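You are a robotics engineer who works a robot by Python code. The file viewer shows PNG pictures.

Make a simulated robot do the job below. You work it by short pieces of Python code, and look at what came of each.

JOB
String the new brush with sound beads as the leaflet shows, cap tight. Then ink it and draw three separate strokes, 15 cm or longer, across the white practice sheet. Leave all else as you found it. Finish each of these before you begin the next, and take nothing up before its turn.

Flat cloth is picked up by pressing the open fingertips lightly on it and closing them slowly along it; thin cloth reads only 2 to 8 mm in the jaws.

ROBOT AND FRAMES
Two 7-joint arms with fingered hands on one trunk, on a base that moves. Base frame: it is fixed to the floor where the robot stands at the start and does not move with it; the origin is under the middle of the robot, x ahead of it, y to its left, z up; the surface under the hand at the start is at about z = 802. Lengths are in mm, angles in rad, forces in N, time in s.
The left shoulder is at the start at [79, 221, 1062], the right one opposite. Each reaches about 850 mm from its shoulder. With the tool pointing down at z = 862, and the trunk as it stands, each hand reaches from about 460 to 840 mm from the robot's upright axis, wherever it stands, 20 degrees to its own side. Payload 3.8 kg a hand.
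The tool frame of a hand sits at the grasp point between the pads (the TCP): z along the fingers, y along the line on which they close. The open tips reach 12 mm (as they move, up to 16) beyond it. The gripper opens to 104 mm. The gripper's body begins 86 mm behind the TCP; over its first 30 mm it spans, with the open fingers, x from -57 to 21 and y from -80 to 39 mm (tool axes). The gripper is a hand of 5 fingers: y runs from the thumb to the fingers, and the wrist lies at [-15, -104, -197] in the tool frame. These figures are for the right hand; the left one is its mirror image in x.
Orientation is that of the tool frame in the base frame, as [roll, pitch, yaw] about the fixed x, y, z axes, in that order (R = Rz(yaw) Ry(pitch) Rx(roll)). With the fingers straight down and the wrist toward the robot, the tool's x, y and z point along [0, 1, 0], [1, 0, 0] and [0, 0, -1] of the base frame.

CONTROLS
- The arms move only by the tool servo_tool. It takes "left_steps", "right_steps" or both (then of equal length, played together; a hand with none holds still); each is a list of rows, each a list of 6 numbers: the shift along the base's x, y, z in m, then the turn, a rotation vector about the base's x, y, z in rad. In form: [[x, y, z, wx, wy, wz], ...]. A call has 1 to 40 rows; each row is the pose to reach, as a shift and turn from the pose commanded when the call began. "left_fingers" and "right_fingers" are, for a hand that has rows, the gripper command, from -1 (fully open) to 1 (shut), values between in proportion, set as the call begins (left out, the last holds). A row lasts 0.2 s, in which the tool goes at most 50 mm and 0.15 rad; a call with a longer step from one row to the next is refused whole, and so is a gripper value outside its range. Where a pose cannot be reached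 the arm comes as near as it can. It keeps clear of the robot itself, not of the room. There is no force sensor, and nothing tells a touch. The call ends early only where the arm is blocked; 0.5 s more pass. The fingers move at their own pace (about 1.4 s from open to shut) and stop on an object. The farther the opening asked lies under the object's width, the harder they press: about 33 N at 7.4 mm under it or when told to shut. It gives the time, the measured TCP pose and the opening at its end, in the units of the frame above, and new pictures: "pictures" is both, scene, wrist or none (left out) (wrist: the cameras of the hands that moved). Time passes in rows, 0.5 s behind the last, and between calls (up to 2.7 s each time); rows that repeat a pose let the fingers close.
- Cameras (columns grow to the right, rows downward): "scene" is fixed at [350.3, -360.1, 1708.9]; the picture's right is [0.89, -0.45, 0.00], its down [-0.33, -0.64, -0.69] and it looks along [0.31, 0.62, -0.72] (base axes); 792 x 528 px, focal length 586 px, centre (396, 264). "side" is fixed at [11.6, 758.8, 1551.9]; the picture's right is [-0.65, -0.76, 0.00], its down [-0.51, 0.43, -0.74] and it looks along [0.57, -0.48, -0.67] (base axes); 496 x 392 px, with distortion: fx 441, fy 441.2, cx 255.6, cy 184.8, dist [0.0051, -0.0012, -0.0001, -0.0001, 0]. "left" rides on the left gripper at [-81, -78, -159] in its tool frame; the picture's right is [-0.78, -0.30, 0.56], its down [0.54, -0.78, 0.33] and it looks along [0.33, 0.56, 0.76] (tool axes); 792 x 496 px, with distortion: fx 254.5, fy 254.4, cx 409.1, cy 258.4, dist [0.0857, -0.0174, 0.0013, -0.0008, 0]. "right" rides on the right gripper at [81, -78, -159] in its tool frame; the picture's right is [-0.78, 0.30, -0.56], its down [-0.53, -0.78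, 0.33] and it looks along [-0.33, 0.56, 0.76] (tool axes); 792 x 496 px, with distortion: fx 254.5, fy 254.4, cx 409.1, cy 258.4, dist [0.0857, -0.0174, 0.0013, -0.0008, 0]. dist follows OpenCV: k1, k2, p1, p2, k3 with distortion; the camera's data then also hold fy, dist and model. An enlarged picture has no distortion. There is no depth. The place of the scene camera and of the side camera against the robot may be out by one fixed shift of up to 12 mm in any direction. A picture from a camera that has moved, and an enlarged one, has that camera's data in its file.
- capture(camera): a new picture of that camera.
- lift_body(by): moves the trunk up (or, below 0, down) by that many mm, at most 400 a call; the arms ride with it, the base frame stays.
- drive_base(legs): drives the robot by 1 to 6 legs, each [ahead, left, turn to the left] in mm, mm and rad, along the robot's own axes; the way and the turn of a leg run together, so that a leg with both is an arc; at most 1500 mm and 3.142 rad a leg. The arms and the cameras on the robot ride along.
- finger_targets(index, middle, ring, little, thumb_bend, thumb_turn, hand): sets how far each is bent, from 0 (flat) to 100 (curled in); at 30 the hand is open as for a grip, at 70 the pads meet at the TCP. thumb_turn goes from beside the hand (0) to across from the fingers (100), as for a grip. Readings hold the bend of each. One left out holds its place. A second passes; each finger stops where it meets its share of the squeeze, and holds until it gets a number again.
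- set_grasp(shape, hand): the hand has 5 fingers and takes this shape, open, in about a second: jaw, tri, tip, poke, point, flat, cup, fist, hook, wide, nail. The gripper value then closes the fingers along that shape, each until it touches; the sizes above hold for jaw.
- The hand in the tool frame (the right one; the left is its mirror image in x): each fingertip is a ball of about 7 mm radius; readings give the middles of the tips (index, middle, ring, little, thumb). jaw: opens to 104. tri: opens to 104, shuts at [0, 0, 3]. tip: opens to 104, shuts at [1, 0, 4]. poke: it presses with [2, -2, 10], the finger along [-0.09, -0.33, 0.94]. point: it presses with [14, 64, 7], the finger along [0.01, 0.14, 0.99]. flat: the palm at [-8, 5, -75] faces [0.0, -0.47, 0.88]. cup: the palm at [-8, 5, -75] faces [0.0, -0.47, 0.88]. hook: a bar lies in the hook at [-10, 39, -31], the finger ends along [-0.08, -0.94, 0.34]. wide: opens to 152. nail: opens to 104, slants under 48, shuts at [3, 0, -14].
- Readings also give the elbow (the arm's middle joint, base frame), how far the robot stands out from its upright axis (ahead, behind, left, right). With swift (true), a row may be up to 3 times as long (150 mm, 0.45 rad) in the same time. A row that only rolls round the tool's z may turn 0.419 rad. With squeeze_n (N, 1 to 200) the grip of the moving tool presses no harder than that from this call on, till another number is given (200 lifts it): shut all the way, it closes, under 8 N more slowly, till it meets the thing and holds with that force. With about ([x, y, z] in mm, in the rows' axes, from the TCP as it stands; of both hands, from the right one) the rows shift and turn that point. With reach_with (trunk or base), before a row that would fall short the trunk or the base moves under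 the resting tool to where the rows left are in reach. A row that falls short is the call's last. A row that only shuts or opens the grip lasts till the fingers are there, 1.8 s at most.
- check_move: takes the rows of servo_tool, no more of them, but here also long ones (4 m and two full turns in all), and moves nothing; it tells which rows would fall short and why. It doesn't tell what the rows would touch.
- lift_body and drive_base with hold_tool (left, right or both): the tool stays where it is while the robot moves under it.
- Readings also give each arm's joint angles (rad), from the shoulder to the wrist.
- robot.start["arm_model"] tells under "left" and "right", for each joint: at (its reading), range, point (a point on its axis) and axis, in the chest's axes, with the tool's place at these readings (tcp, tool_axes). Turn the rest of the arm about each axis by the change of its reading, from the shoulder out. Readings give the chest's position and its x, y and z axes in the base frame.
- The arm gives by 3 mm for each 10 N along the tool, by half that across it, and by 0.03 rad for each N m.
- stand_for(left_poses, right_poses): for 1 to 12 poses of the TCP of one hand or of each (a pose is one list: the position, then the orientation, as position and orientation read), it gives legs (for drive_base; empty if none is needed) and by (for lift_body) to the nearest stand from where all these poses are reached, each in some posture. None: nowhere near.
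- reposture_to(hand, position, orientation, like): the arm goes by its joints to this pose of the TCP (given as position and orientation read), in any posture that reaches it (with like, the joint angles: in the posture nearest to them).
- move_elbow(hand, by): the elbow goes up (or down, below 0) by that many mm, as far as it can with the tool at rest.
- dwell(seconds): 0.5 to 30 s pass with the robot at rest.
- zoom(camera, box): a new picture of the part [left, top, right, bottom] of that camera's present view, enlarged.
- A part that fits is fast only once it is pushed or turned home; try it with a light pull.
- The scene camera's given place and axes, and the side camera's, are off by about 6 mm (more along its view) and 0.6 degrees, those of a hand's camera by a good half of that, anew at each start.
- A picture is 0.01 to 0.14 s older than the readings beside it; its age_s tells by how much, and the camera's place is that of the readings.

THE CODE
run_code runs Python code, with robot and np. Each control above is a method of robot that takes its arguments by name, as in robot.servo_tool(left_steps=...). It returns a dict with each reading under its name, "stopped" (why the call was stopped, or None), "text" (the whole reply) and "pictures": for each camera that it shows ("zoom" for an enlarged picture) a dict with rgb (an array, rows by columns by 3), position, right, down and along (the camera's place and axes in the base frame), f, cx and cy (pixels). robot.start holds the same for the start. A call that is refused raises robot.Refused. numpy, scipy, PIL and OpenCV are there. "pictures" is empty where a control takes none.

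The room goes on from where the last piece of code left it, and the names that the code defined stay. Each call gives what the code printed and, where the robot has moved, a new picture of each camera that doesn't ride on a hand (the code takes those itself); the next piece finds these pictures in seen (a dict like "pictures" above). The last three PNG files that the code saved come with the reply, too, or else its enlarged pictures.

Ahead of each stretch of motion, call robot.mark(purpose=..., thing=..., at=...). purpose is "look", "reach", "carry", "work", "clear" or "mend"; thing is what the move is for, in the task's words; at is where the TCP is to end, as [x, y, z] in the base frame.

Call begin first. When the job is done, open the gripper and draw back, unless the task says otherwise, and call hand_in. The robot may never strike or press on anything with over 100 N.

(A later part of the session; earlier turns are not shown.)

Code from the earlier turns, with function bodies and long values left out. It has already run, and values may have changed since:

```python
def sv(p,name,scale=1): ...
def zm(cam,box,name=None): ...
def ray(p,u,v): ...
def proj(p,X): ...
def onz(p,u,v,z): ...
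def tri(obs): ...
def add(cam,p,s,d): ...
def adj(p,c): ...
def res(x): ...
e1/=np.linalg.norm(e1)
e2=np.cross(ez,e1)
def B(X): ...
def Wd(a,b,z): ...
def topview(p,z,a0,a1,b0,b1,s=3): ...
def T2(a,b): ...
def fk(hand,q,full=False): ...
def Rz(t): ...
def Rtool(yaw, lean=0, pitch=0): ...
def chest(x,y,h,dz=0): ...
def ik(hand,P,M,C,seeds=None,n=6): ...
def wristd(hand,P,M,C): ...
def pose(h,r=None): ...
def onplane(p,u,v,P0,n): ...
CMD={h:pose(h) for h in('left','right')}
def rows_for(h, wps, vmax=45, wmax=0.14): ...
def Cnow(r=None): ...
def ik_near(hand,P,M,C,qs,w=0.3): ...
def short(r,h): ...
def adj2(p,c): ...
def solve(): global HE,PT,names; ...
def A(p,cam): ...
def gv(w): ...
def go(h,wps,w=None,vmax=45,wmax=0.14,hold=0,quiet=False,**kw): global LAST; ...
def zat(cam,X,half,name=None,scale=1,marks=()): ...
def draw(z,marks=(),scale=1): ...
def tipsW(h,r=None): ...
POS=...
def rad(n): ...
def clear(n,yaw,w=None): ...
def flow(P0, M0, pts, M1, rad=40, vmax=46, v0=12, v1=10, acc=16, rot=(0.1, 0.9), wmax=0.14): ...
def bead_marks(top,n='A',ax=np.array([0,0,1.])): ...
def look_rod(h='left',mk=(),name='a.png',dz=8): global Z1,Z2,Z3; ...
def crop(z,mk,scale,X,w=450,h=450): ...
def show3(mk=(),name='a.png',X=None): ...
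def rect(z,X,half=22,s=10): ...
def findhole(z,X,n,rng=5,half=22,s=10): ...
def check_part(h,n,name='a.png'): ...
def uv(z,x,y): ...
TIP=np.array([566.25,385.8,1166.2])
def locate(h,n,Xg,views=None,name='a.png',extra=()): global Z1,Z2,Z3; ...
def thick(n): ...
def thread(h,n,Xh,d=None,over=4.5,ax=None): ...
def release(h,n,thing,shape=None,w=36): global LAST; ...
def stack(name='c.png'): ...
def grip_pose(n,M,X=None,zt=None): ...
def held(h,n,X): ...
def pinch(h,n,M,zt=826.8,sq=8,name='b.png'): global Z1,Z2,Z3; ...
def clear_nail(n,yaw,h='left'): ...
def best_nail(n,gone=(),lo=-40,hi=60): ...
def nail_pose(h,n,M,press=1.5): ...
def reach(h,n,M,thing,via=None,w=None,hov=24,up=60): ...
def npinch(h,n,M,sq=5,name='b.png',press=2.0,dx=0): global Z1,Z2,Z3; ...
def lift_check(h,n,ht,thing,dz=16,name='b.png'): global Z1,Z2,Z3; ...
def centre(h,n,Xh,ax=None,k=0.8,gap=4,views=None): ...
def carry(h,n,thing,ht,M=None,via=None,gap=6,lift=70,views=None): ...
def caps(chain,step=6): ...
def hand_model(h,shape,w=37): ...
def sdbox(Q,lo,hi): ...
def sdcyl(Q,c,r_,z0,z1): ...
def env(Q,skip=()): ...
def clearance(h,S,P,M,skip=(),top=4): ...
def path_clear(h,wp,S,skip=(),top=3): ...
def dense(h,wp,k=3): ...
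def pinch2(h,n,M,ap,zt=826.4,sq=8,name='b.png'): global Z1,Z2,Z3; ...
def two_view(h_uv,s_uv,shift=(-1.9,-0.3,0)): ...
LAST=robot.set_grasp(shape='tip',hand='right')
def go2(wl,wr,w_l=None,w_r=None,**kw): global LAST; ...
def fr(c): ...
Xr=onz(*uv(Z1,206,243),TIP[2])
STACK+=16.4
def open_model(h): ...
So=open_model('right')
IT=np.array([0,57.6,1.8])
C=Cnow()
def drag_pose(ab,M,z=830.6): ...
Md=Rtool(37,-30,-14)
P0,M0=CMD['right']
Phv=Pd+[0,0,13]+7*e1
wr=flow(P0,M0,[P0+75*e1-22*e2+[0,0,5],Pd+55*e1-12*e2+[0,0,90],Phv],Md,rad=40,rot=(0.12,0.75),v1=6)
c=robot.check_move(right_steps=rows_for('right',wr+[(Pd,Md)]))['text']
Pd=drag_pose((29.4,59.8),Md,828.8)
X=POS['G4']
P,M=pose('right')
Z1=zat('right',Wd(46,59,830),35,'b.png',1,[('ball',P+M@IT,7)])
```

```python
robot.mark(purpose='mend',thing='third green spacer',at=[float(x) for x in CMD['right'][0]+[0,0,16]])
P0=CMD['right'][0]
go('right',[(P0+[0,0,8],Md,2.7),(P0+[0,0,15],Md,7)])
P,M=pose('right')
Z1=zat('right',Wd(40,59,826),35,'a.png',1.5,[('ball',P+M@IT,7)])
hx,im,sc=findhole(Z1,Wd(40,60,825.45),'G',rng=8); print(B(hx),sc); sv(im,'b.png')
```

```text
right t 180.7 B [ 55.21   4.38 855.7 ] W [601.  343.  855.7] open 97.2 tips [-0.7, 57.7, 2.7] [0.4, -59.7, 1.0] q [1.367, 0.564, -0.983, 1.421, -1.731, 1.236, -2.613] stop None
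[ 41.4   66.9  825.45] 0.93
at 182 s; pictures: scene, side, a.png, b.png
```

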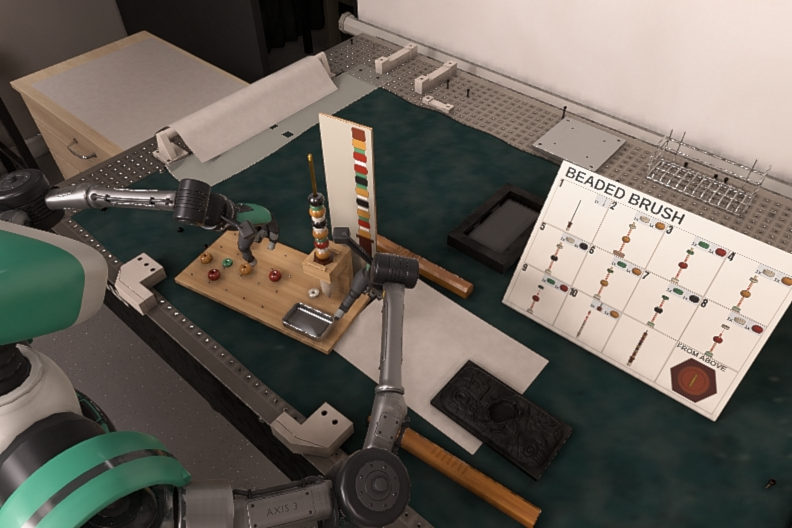

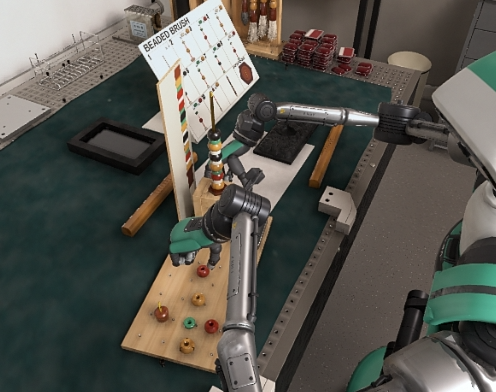

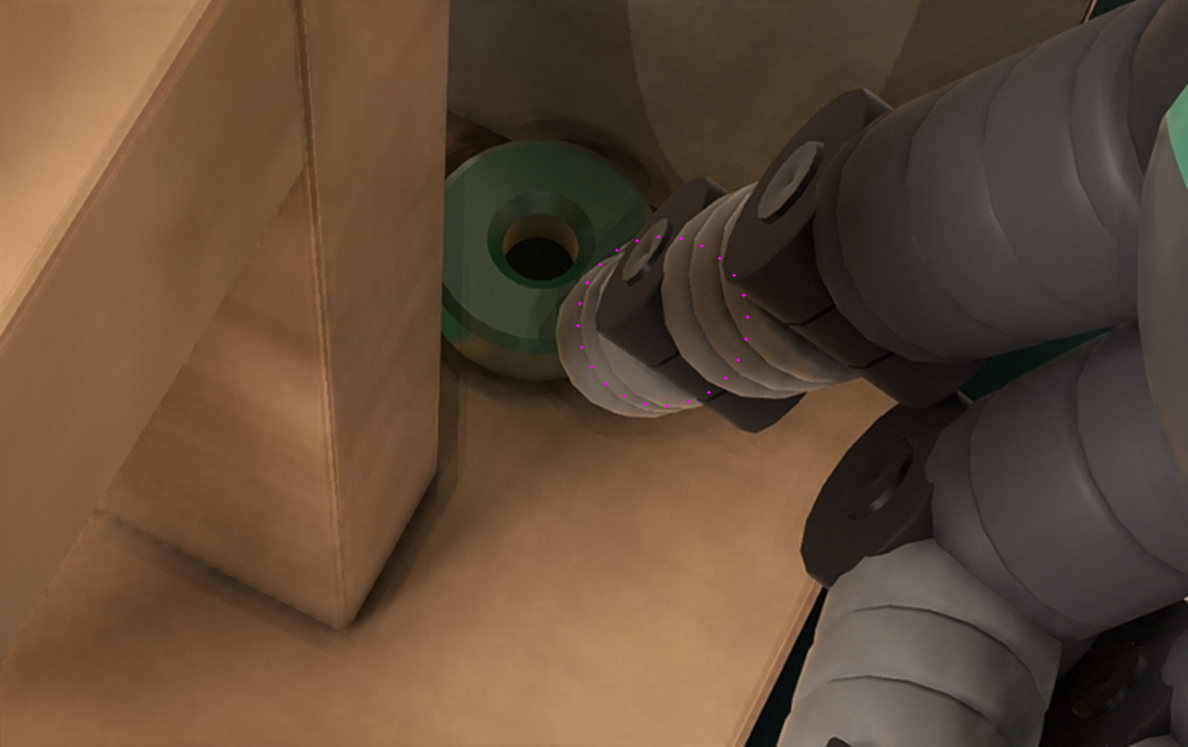

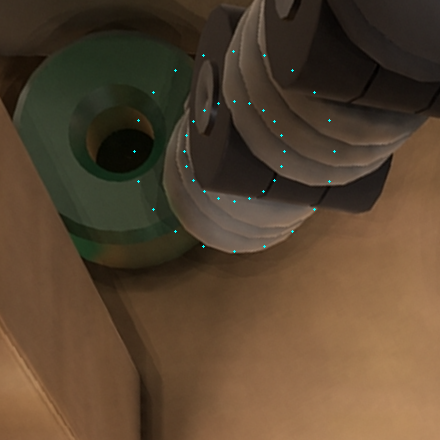

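```python
hx,im,sc=findhole(Z1,Wd(30,68,825.45),'G',rng=4); print(B(hx),sc); POS['G4']=hx
Md=Rtool(39,-30,-10)
Pn=Wd(38,62,845)-Md@np.array([0,85,-6])
print(clearance('right',So,Pn,Md,['G4'],3))
go('right',[(Pn,Md,15)])
r=LAST=robot.finger_targets(index=13,hand='right'); short(r,'right'); print(r['right_bend'])
P,M=pose('right'); T=tipsW('right'); print(B(T[0]),B(T[4]))
Z1=zat('right',T[0]-[0,0,8],40,'a.png',1.5,[('ball',T[0],7),('ring',POS['G4'],4.8)])
Z2=zat('scene',T[0],30,'b.png',1.2,[('ball',T[0],7),('ring',POS['G4'],4.8)])
```

```text
[ 29.7   68.8  825.45] 1.18
[(1.5, 'index', 'post'), (20.5, 'thumb', 'tray'), (28.4, 'index', 'block')]
right t 184.9 B [ 47.99 -20.4  851.5 ] W [576.5 334.9 851.5] open 97.3 tips [0.4, 58.1, 2.5] [0.4, -59.7, 1.0] q [1.3, 0.654, -0.977, 1.607, -1.78, 1.162, -2.543] stop None
right t 186.5 B [ 47.64 -19.67 853.2 ] W [576.9 335.6 853.2] open 100.1 tips [1.1, 54.9, 3.6] [0.4, -59.7, 1.0] q [1.302, 0.653, -0.977, 1.606, -1.78, 1.164, -2.539] stop None
[32.0, 93.0, 95.0, 96.0, 34.0, 97.0]
[ 36.37  33.11 842.47] [ 56.17 -78.18 861.48]
at 187 s; pictures: scene, side, a.png, b.png
```

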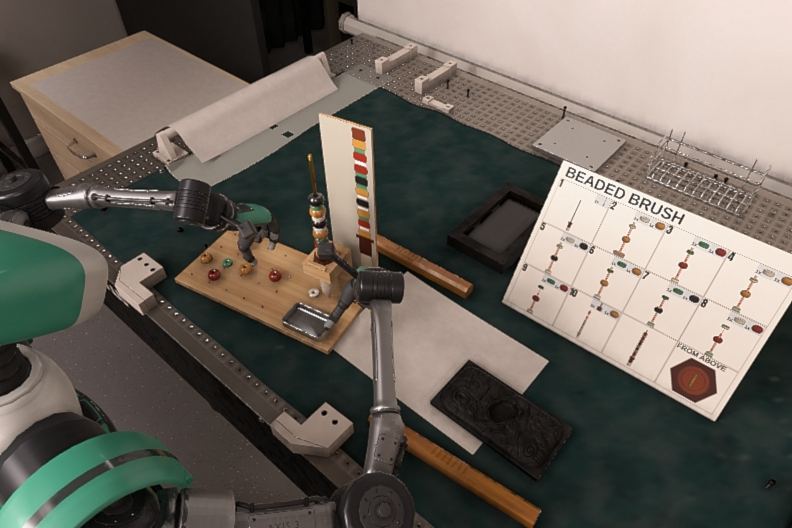

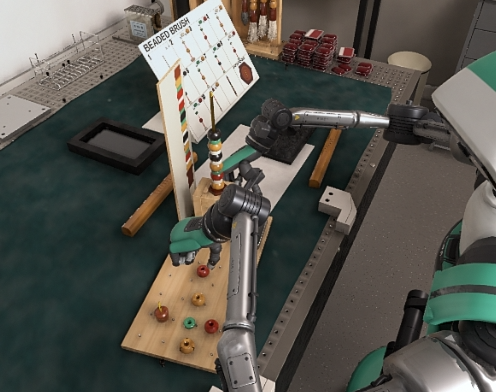

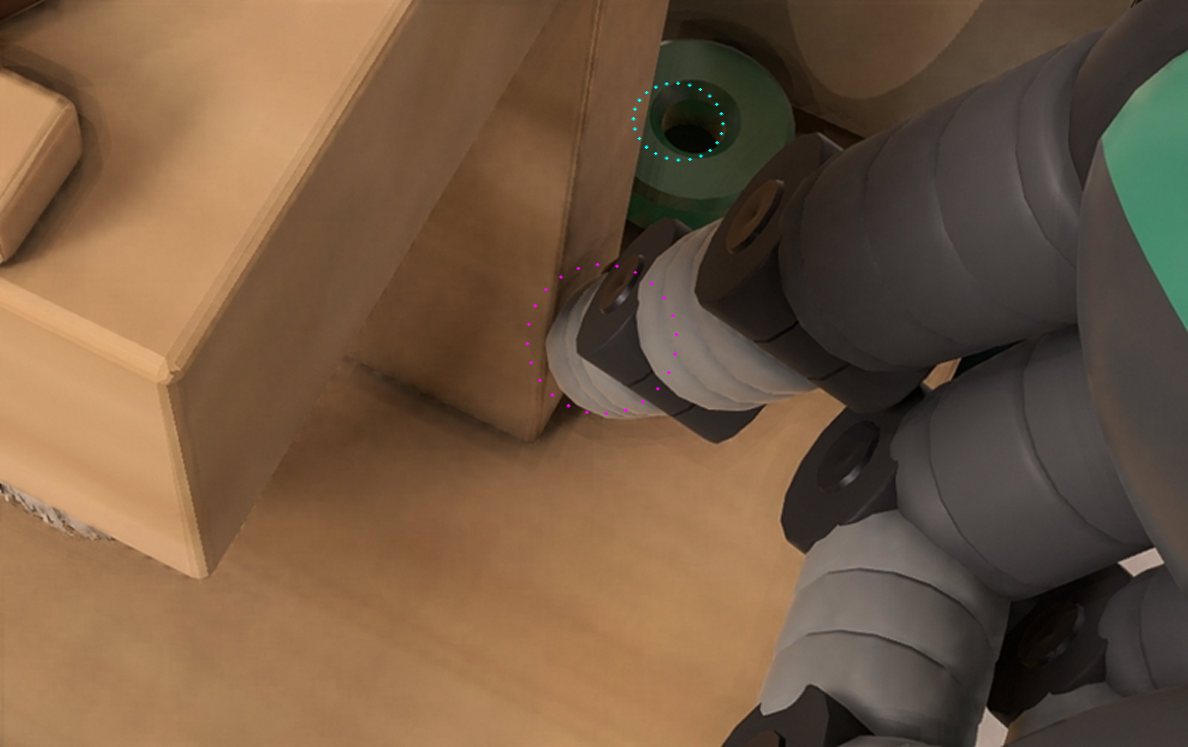

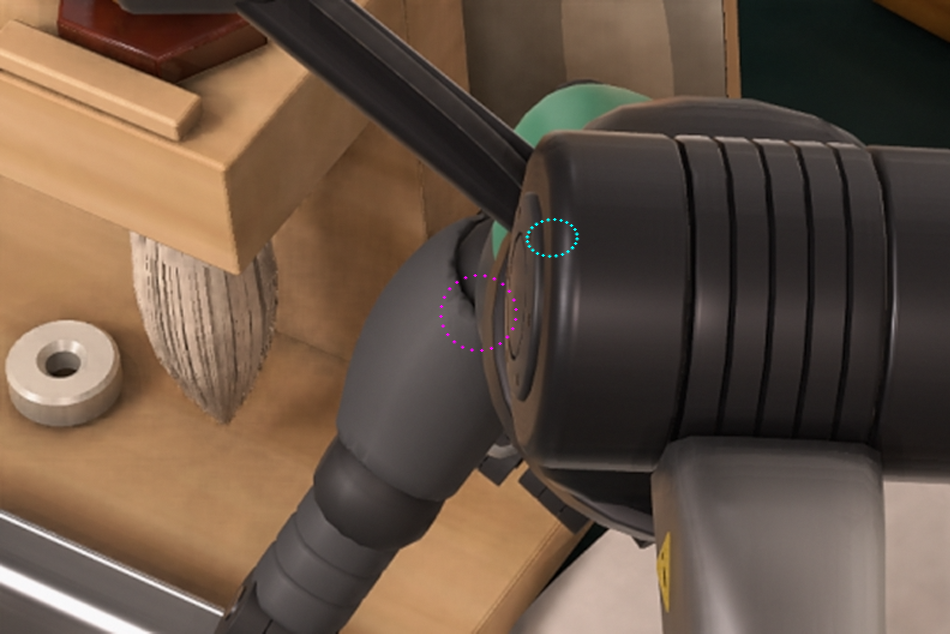

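```python
Pn=CMD['right'][0]+13*e1
go('right',[(Pn,Md,7)]); print(LAST['right_bend'])
if LAST['right_bend'][0]>20:
    r=LAST=robot.finger_targets(index=13,hand='right'); short(r,'right'); print(r['right_bend'])
P,M=pose('right'); T=tipsW('right'); print(B(T[0]),B(T[4]))
Z1=zat('right',T[0]-[0,0,8],45,'a.png',1.5,[('ball',T[0],7),('ring',POS['G4'],4.8)])
```

```text
right t 187.4 B [ 60.89 -22.11 852.2 ] W [582.4 323.3 852.2] open 98.1 tips [4.7, 53.3, 4.8] [0.4, -59.7, 1.0] q [1.293, 0.677, -0.965, 1.604, -1.756, 1.166, -2.573] stop None
[33.0, 93.0, 95.0, 96.0, 34.0, 97.0]
right t 188.4 B [ 62.21 -23.02 851.9 ] W [582.4 321.7 851.9] open 95.7 tips [6.4, 50.7, 4.9] [0.4, -59.7, 1.0] q [1.293, 0.681, -0.965, 1.606, -1.756, 1.168, -2.573] stop None
[34.0, 93.0, 95.0, 96.0, 34.0, 97.0]
[ 45.97  24.91 843.24] [ 71.26 -81.44 860.28]
at 188 s; pictures: scene, side, a.png
```

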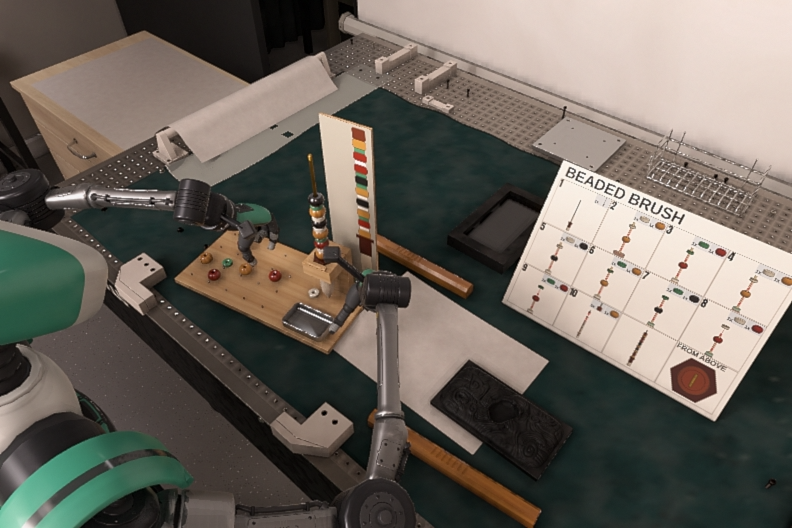

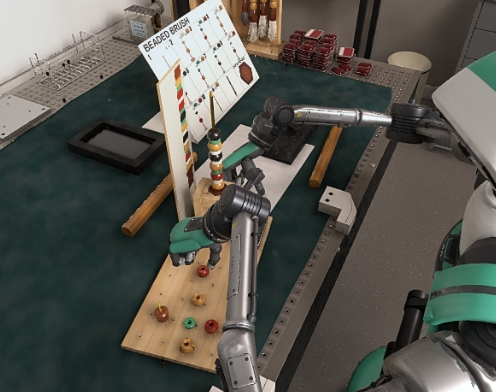

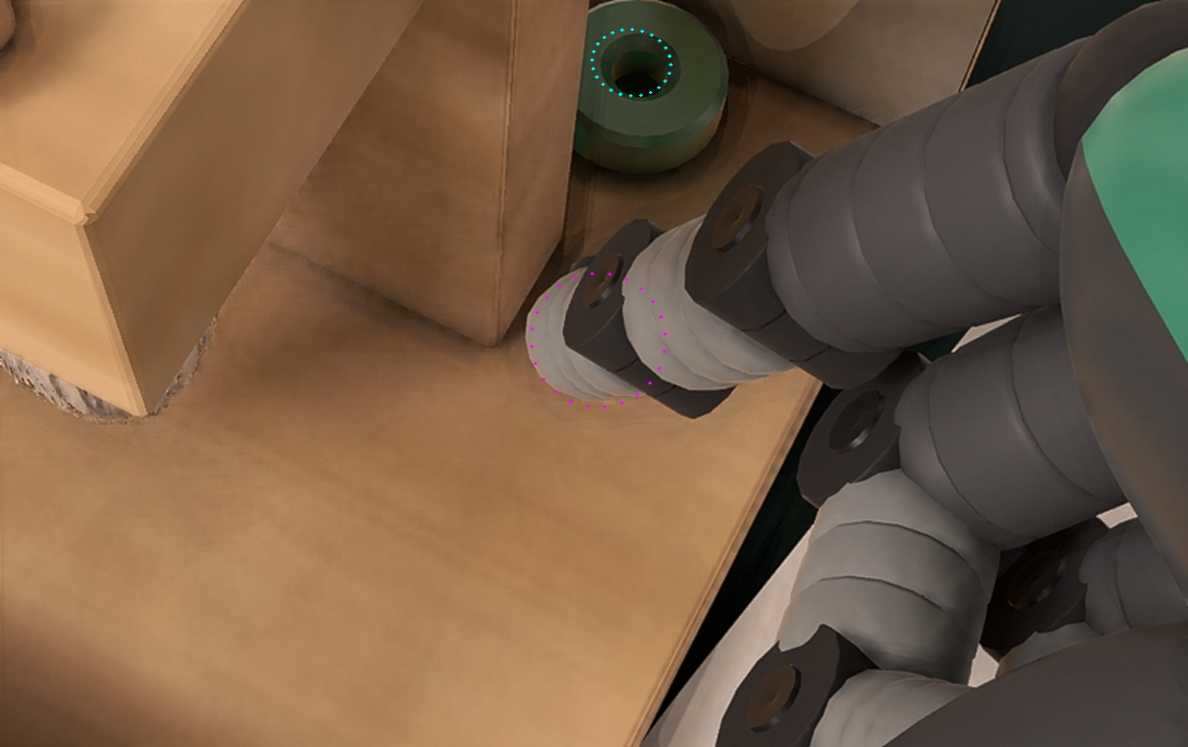

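```python
print(LAST['text'])
import inspect
try: print(inspect.signature(robot.finger_targets), robot.finger_targets.__doc__)
except Exception as e: print(e)
```

```text
clock: 188.4
left_position: [478.8, 504.2, 884.5]
left_orientation: [3.138, 0.001, 2.093]
left_opening: 39.0
left_shape: tip
left_bend: [55.0, 93.0, 95.0, 96.0, 55.0, 100.0]
left_fingertips: [[0.2, 25.8, 4.4], [9.3, -4.0, -46.8], [25.2, -6.4, -55.1], [36.9, -7.9, -61.9], [-0.2, -27.2, 2.8]]
left_joint angles: [1.632, 0.906, -1.318, 2.039, 0.909, -1.501, 1.225]
left_elbow: [118.4, 658.8, 1035.5]
right_position: [582.4, 321.7, 851.9]
right_orientation: [-2.966, -0.523, 2.253]
right_opening: 95.7
right_shape: fingers
right_bend: [34.0, 93.0, 95.0, 96.0, 34.0, 97.0]
right_fingertips: [[6.4, 50.7, 4.9], [-9.0, -4.7, -47.6], [-25.6, -7.2, -55.1], [-36.1, -9.9, -62.2], [0.4, -59.7, 1.0]]
right_joint angles: [1.293, 0.681, -0.965, 1.606, -1.756, 1.168, -2.573]
right_elbow: [443.2, -92.5, 957.0]
trunk travel left (down, up): [-150.0, 306.0]
robot x, y, heading: [21.0, 152.2, 0.386]
stands out: [653.0, 375.0, 503.0, 465.0]
chest position: [60.1, 167.1, 1073.4]
chest axes: [[0.8987, 0.3669, -0.2403], [-0.378, 0.9258, 0.0], [0.2225, 0.0908, 0.9707]]
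(**given) None
at 188 s; pictures: none, as the robot has not moved
```

```python
Pn=CMD['right'][0]-2*e1+[0,0,2]
go('right',[(Pn,Md,7)],squeeze_n=200); print(LAST['right_bend'])
r=LAST=robot.finger_targets(index=10,hand='right'); short(r,'right'); print(r['right_bend'])
P,M=pose('right'); T=tipsW('right'); print(B(T[0]),B(T[4]))
Z1=zat('right',T[0]-[0,0,8],45,'a.png',1.5,[('ball',T[0],7),('ring',POS['G4'],4.8)])
```

```text
right t 189.1 B [ 59.   -22.39 854.5 ] W [581.1 324.7 854.5] open 100.9 tips [7.2, 55.9, 3.9] [0.4, -59.7, 1.0] q [1.295, 0.679, -0.965, 1.611, -1.758, 1.169, -2.566] stop None
[31.0, 93.0, 95.0, 96.0, 34.0, 97.0]
right t 190.4 B [ 59.06 -22.3  854.5 ] W [581.2 324.7 854.5] open 121.2 tips [9.2, 76.5, -5.7] [0.4, -59.7, 1.0] q [1.295, 0.679, -0.965, 1.611, -1.758, 1.169, -2.566] stop None
[17.0, 93.0, 95.0, 96.0, 34.0, 97.0]
[ 41.19  52.83 852.38] [ 68.11 -80.73 862.88]
at 190 s; pictures: scene, side, a.png
```

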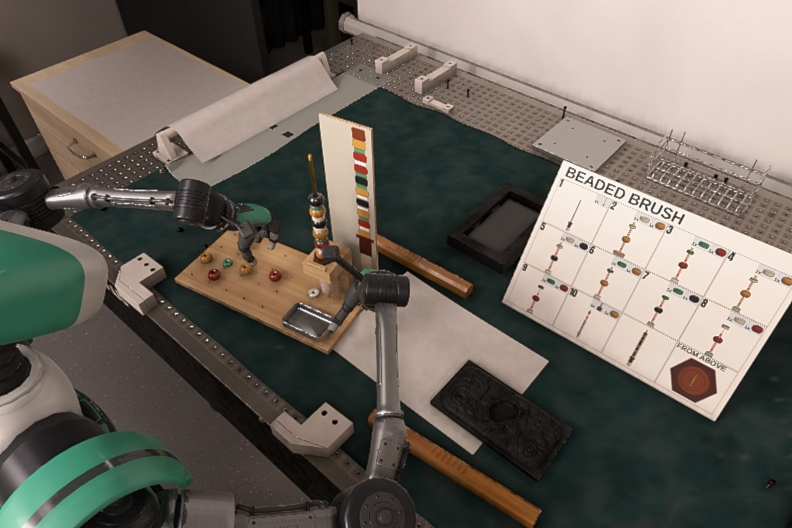

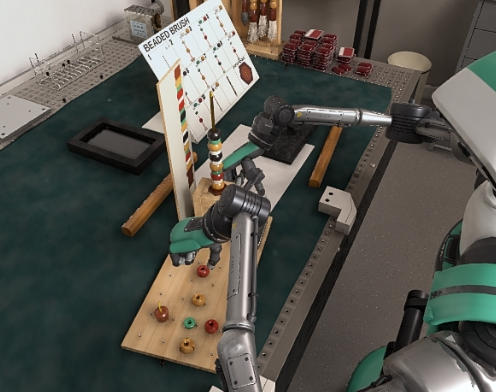

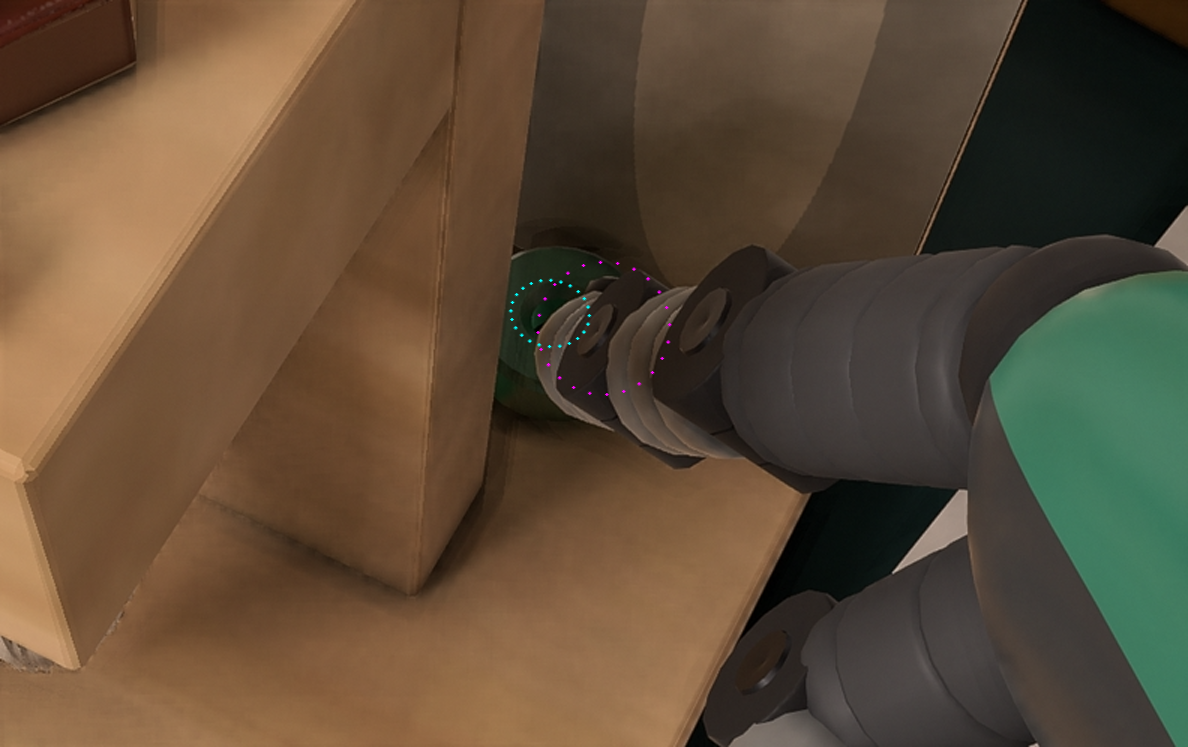

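```python
r=LAST=robot.dwell(seconds=0.8); short(r,'right'); print(r['right_bend'])
P,M=pose('right'); T=tipsW('right'); print(B(T[0]),B(T[4]))
Z1=zat('right',T[0]-[0,0,8],45,'a.png',1.5,[('ball',T[0],7),('ring',POS['G4'],4.8)])
Z2=zat('scene',T[0],25,'b.png',1.2,[('ball',T[0],7),('ring',POS['G4'],4.8)])
Z3=zat('side',T[0]+[0,0,20],30,'c.png',2,[('ball',T[0],7),('ring',POS['G4'],4.8)])
```

```text
right t 191.2 B [ 59.06 -22.3  854.5 ] W [581.2 324.7 854.5] open 128.2 tips [8.9, 82.7, -11.4] [0.4, -59.7, 1.0] q [1.295, 0.679, -0.965, 1.611, -1.758, 1.169, -2.566] stop None
[11.0, 93.0, 95.0, 96.0, 34.0, 97.0]
[ 43.14  60.11 856.15] [ 68.11 -80.73 862.88]
at 191 s; pictures: scene, side, a.png, b.png, c.png
```

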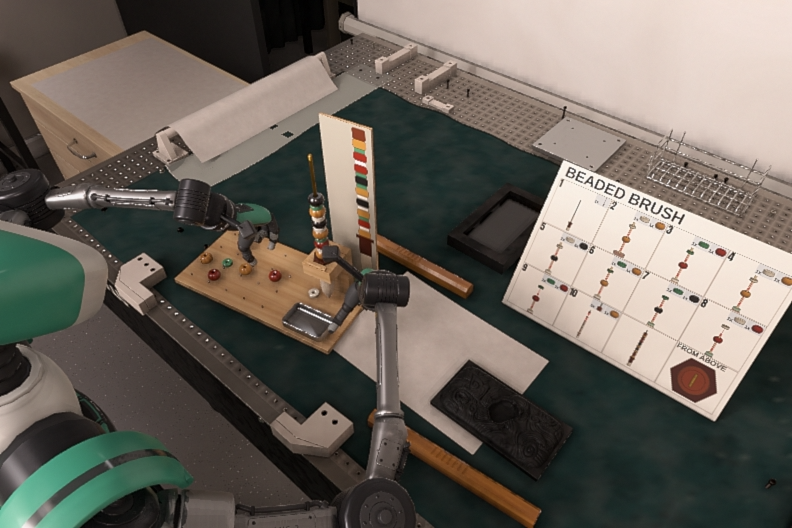

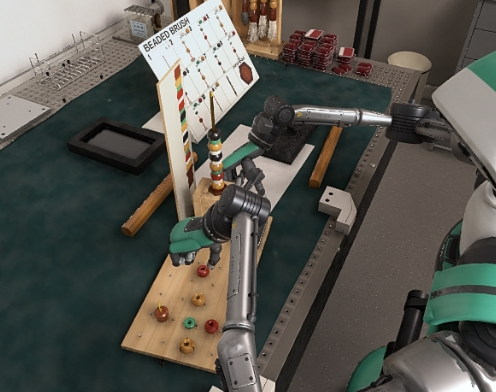

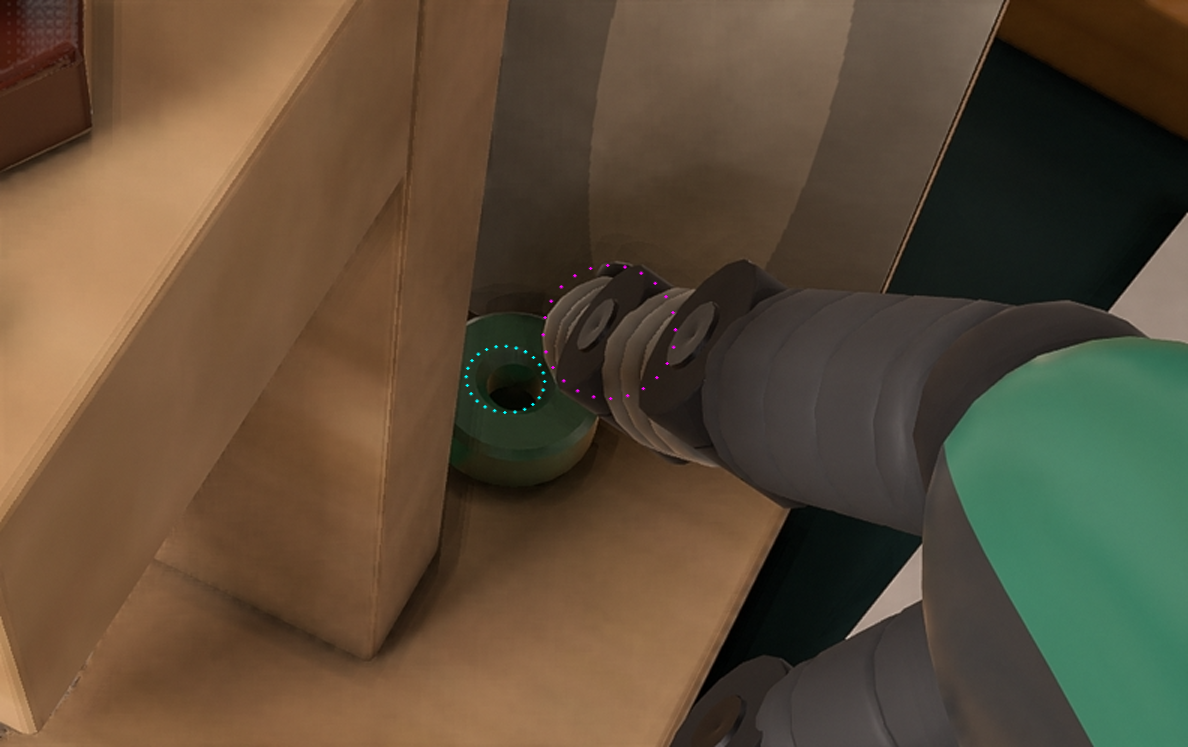

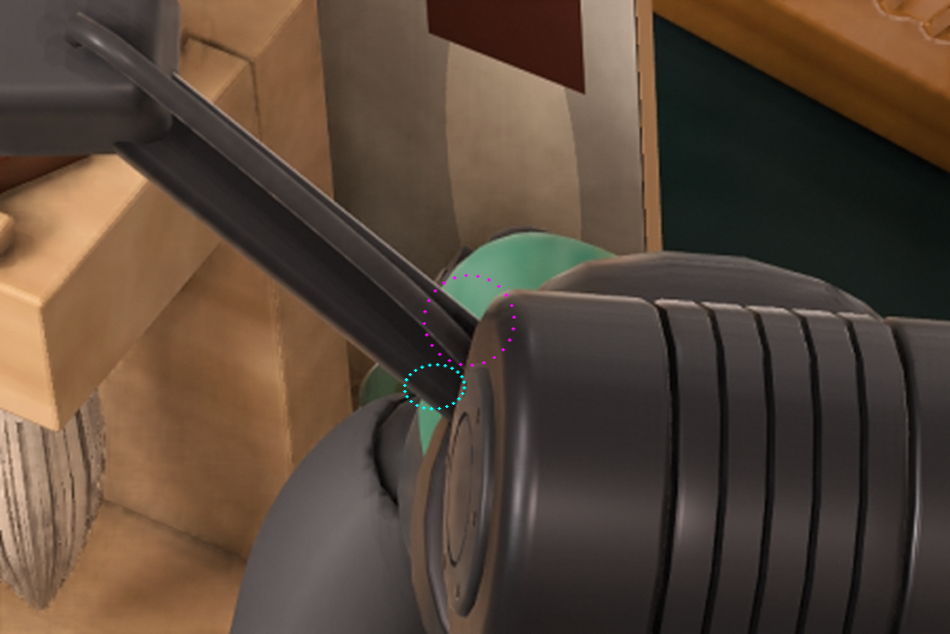

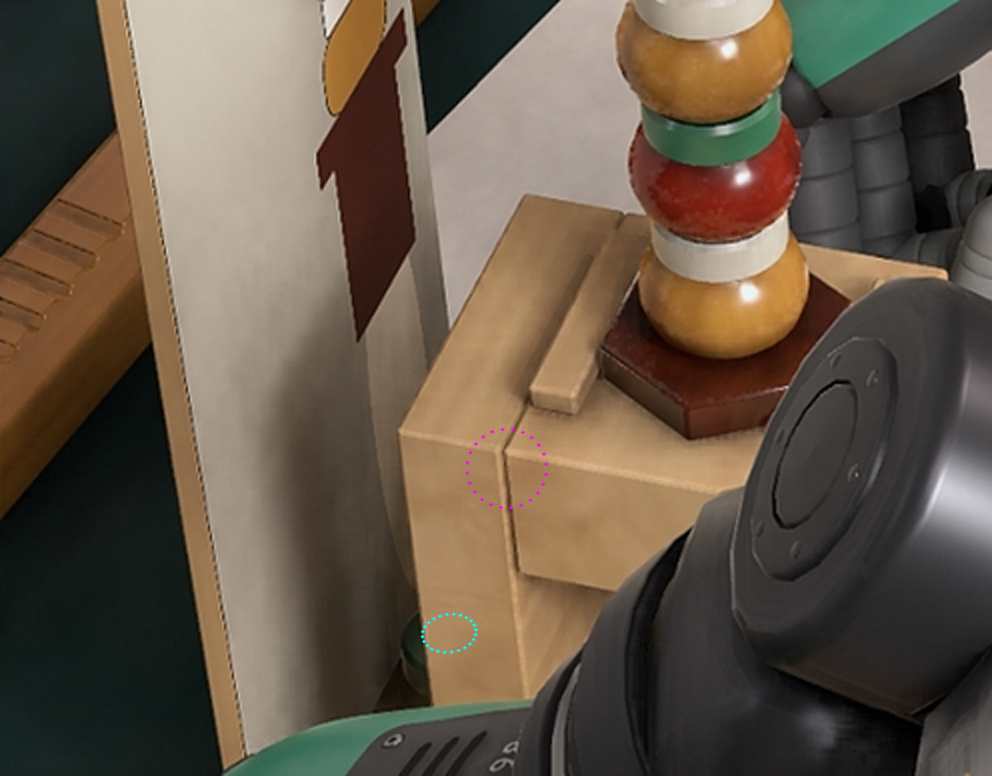

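```python
IT2=np.array([8.9,82.0,-10.6]); POS['G4']=Wd(30.3,67.7,825.45)
Sx=open_model('right'); Sx['index']=np.array(caps([(IT2,7.3),((8.5,70,-21),8.5),((7.5,54,-40),9.5),((4,30,-72),12)]))
Md=Rtool(42,-30,-14)
def dp(a,b,z=828.3,M=None): M=Md if M is None else M; return Wd(a,b,z)-M@IT2
for ab in [(30.3,67.3),(46,56),(52,42),(53,14)]: print(clearance('right',Sx,dp(*ab),Md,['G4'],4))
w=[(dp(32,66,843),Md,14),(dp(30.3,67.0,835),Md,8),(dp(30.3,67.0,828.3),Md,3.5)]
print(robot.check_move(right_steps=rows_for('right',w))['text'][:60])
robot.mark(purpose='reach',thing='third green spacer',at=[float(x) for x in w[-1][0]])
go('right',w); P,M=pose('right'); print(P-CMD['right'][0], B(P+M@IT2))
Z1=zat('right',POS['G4'],35,'a.png',1.2,[('ball',P+M@IT2,7),('ring',POS['G4'],9.7)])
```

```text
[(3.7, 'index', 'card'), (7.3, 'index', 'post'), (16.0, 'thumb', 'tray'), (16.3, 'curl', 'board')]
[(11.7, 'index', 'post'), (15.0, 'index', 'card'), (16.3, 'curl', 'board'), (31.1, 'thumb', 'tray')]
[(14.7, 'index', 'post'), (16.3, 'curl', 'board'), (29.0, 'index', 'card'), (37.0, 'thumb', 'tray')]
[(16.3, 'curl', 'board'), (21.3, 'index', 'post'), (35.7, 'index', 'hair'), (38.7, 'palm', 'board')]
every row is in reach
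right fingertips at the last pose, as 
right t 192.6 B [ 52.33 -13.91 831.5 ] W [584.3 335.  831.5] open 132.7 tips [9.4, 87.4, -14.2] [0.4, -59.7, 1.0] q [1.319, 0.583, -0.993, 1.443, -1.698, 1.216, -2.709] stop None
[-1.49  0.22 -0.62] [ 29.61  66.   827.88]
at 193 s; pictures: scene, side, a.png
```

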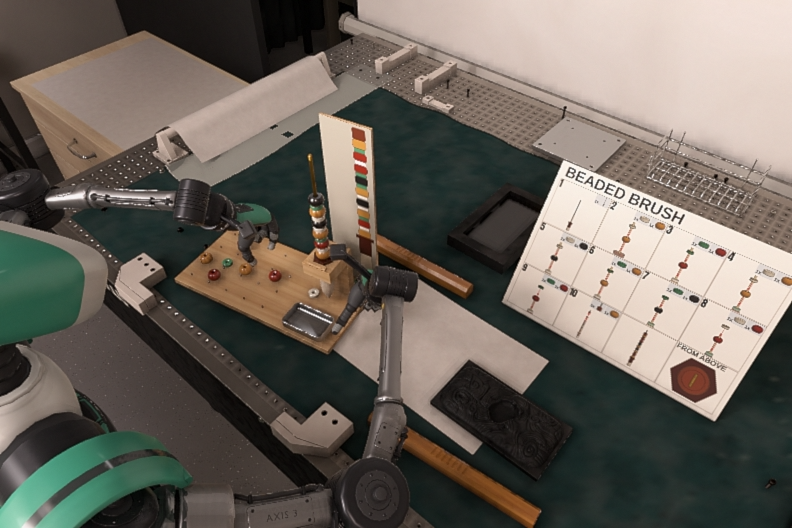

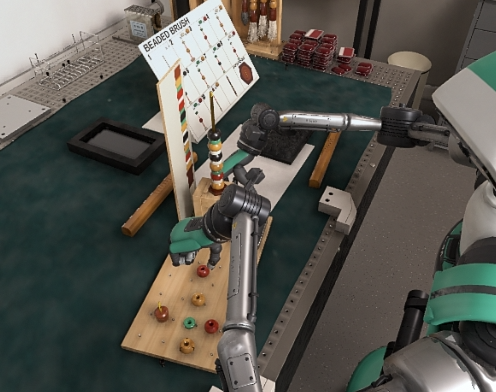

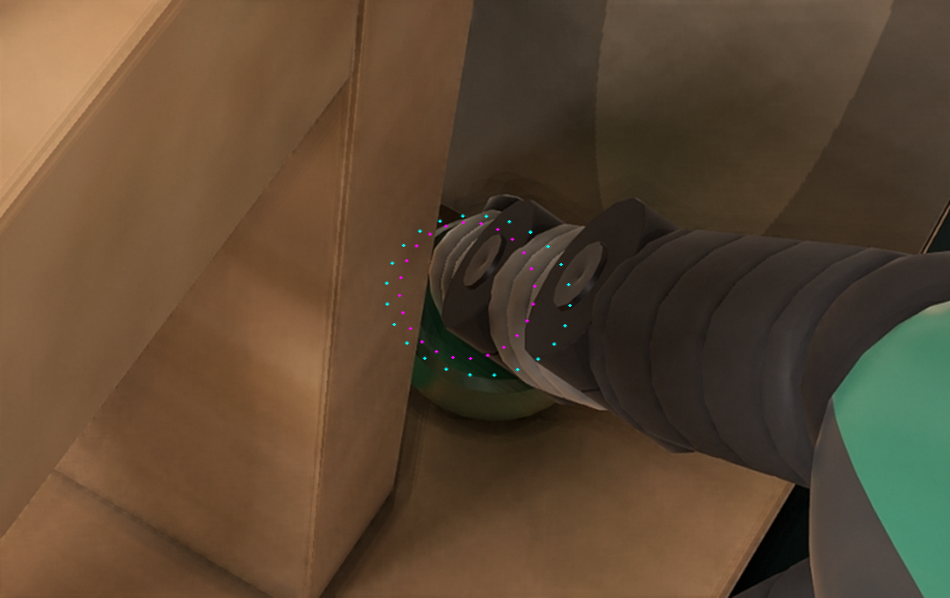

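```python
robot.mark(purpose='work',thing='third green spacer, slid out from behind the post',at=[float(x) for x in dp(53,14)])
go('right',[(dp(42,57,828.6),Md,4)]); P,M=pose('right'); print(P-CMD['right'][0], B(P+M@IT2))
Z1=zat('right',Wd(42,57,826),35,'a.png',1.2,[('ball',P+M@IT2,7),('ring',Wd(42,57,825.45),9.7)])
```

```text
right t 193.7 B [ 63.84 -23.65 832.3 ] W [582.8 320.  832.3] open 138.2 tips [9.5, 91.5, -19.3] [0.4, -59.7, 1.0] q [1.299, 0.634, -0.981, 1.494, -1.686, 1.218, -2.709] stop None
[-1.39  0.53 -0.12] [ 41.12  56.26 828.68]
at 194 s; pictures: scene, side, a.png
```

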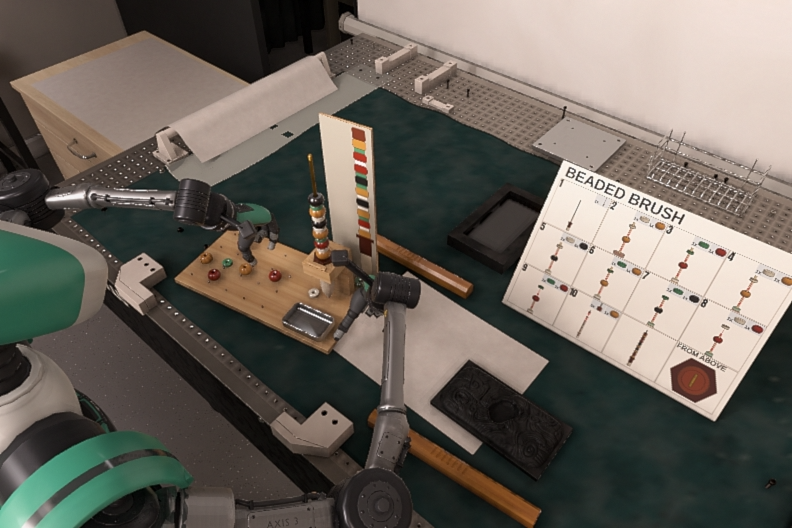

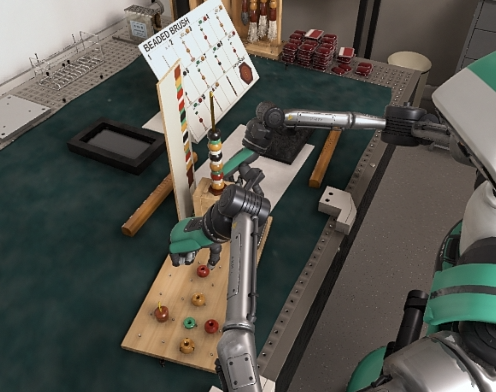

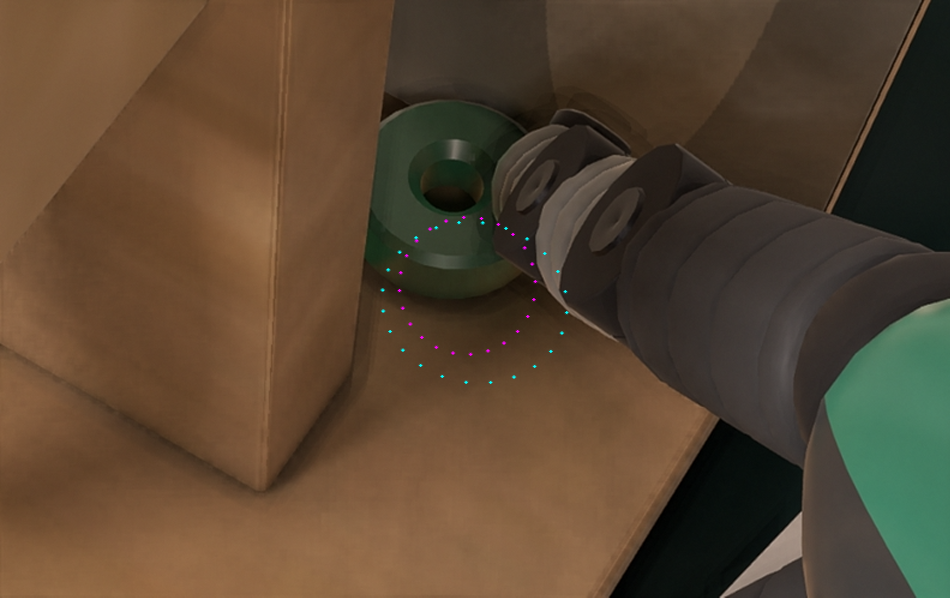

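```python
print(LAST['right_bend'])
robot.mark(purpose='mend',thing='third green spacer',at=[float(x) for x in dp(36,47,832)])
go('right',[(dp(37,48,832),Md,6)],hold=4); print(LAST['right_bend'])
P,M=pose('right'); T=tipsW('right'); print(B(T[0]))
Z1=zat('right',Wd(38,62,830),35,'a.png',1.2,[('ball',T[0],7)])
hx,im,sc=findhole(Z1,Wd(31,68,825.45),'G',rng=4); print(B(hx),sc)
```

```text
[3.0, 93.0, 95.0, 96.0, 34.0, 97.0]
right t 195.0 B [ 57.58 -32.57 835.1 ] W [571.9 320.1 835.1] open 138.5 tips [9.5, 91.5, -19.3] [0.4, -59.7, 1.0] q [1.293, 0.648, -0.983, 1.541, -1.693, 1.218, -2.674] stop None
[3.0, 93.0, 95.0, 96.0, 34.0, 97.0]
[ 35.96  58.88 836.96]
[ 30.2   71.1  825.45] 1.07
at 195 s; pictures: scene, side, a.png
```

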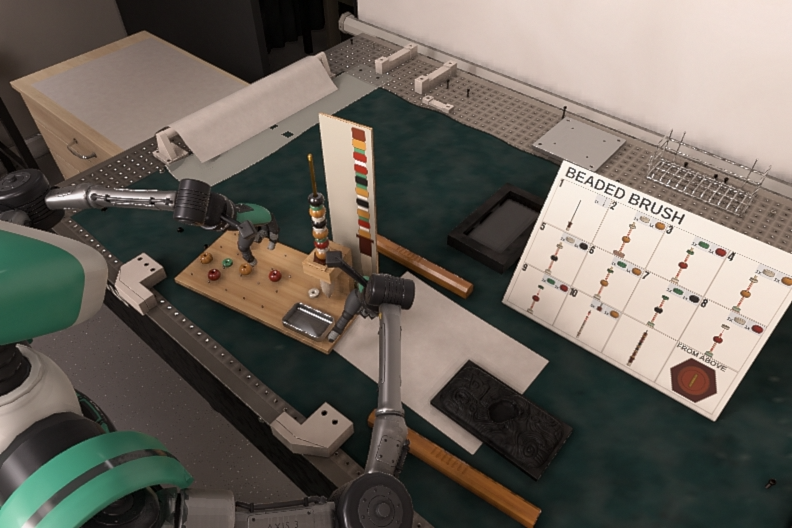

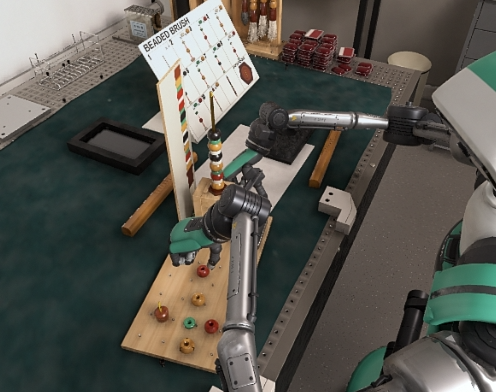

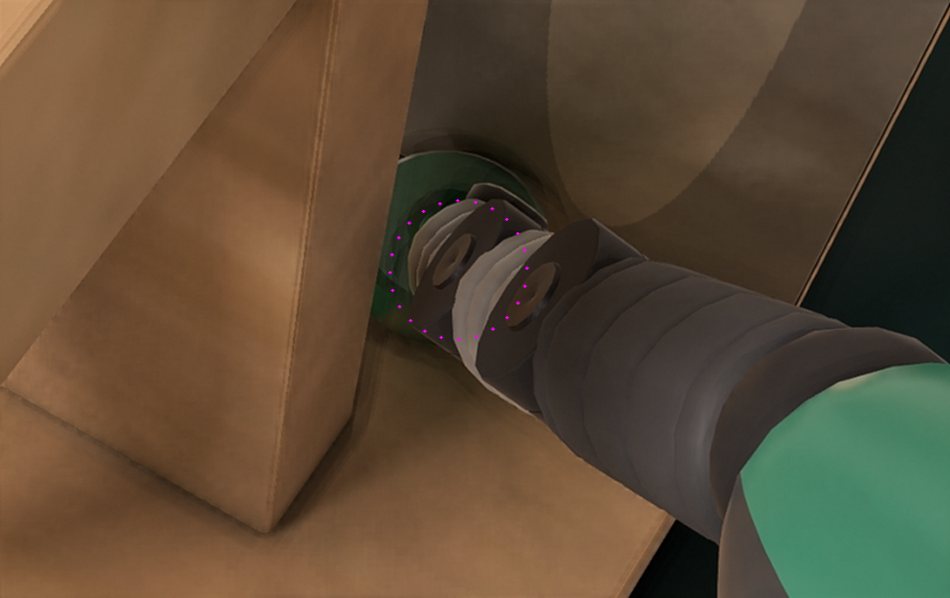

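```python
Z1=zat('right',Wd(34,64,828),22,'b.png',1.2)
a1=A(Z1,'right'); P,M=pose('right')
sv(draw(Z1,[('ring',Wd(31,68.3,825.45),9.7),('ring',Wd(31,68.3,824.45),10.65),('ball',P+M@np.array([7.8,91.8,-19.8]),7)],1.2),'b.png')
```

```text
at 195 s; pictures: b.png
```

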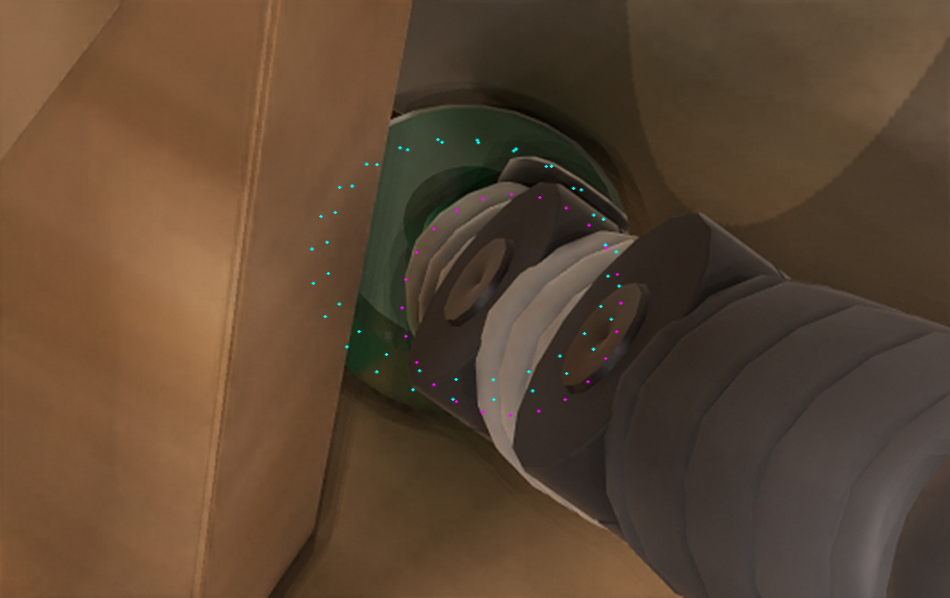

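```python
IT2=np.array([7.8,91.8,-19.8])
robot.mark(purpose='reach',thing='third green spacer',at=[float(x) for x in dp(31,69,829)])
go('right',[(dp(31.5,68.5,835.5),Md,6),(dp(31.2,69,828.8),Md,3.5)]); P,M=pose('right'); print(P-CMD['right'][0], B(P+M@IT2),LAST['right_bend'])
Z1=zat('right',Wd(34,66,828),25,'a.png',1.2,[('ball',P+M@IT2,7),('ring',Wd(31,71,825.45),9.7)])
```

```text
right t 196.2 B [ 50.39 -23.62 827.6 ] W [575.2 331.1 827.6] open 139.6 tips [8.9, 93.3, -19.8] [0.4, -59.7, 1.0] q [1.295, 0.611, -0.995, 1.499, -1.707, 1.203, -2.684] stop None
[-1.2   0.64  0.1 ] [ 30.39  68.45 829.29] [2.0, 93.0, 95.0, 96.0, 34.0, 97.0]
at 196 s; pictures: scene, side, a.png
```

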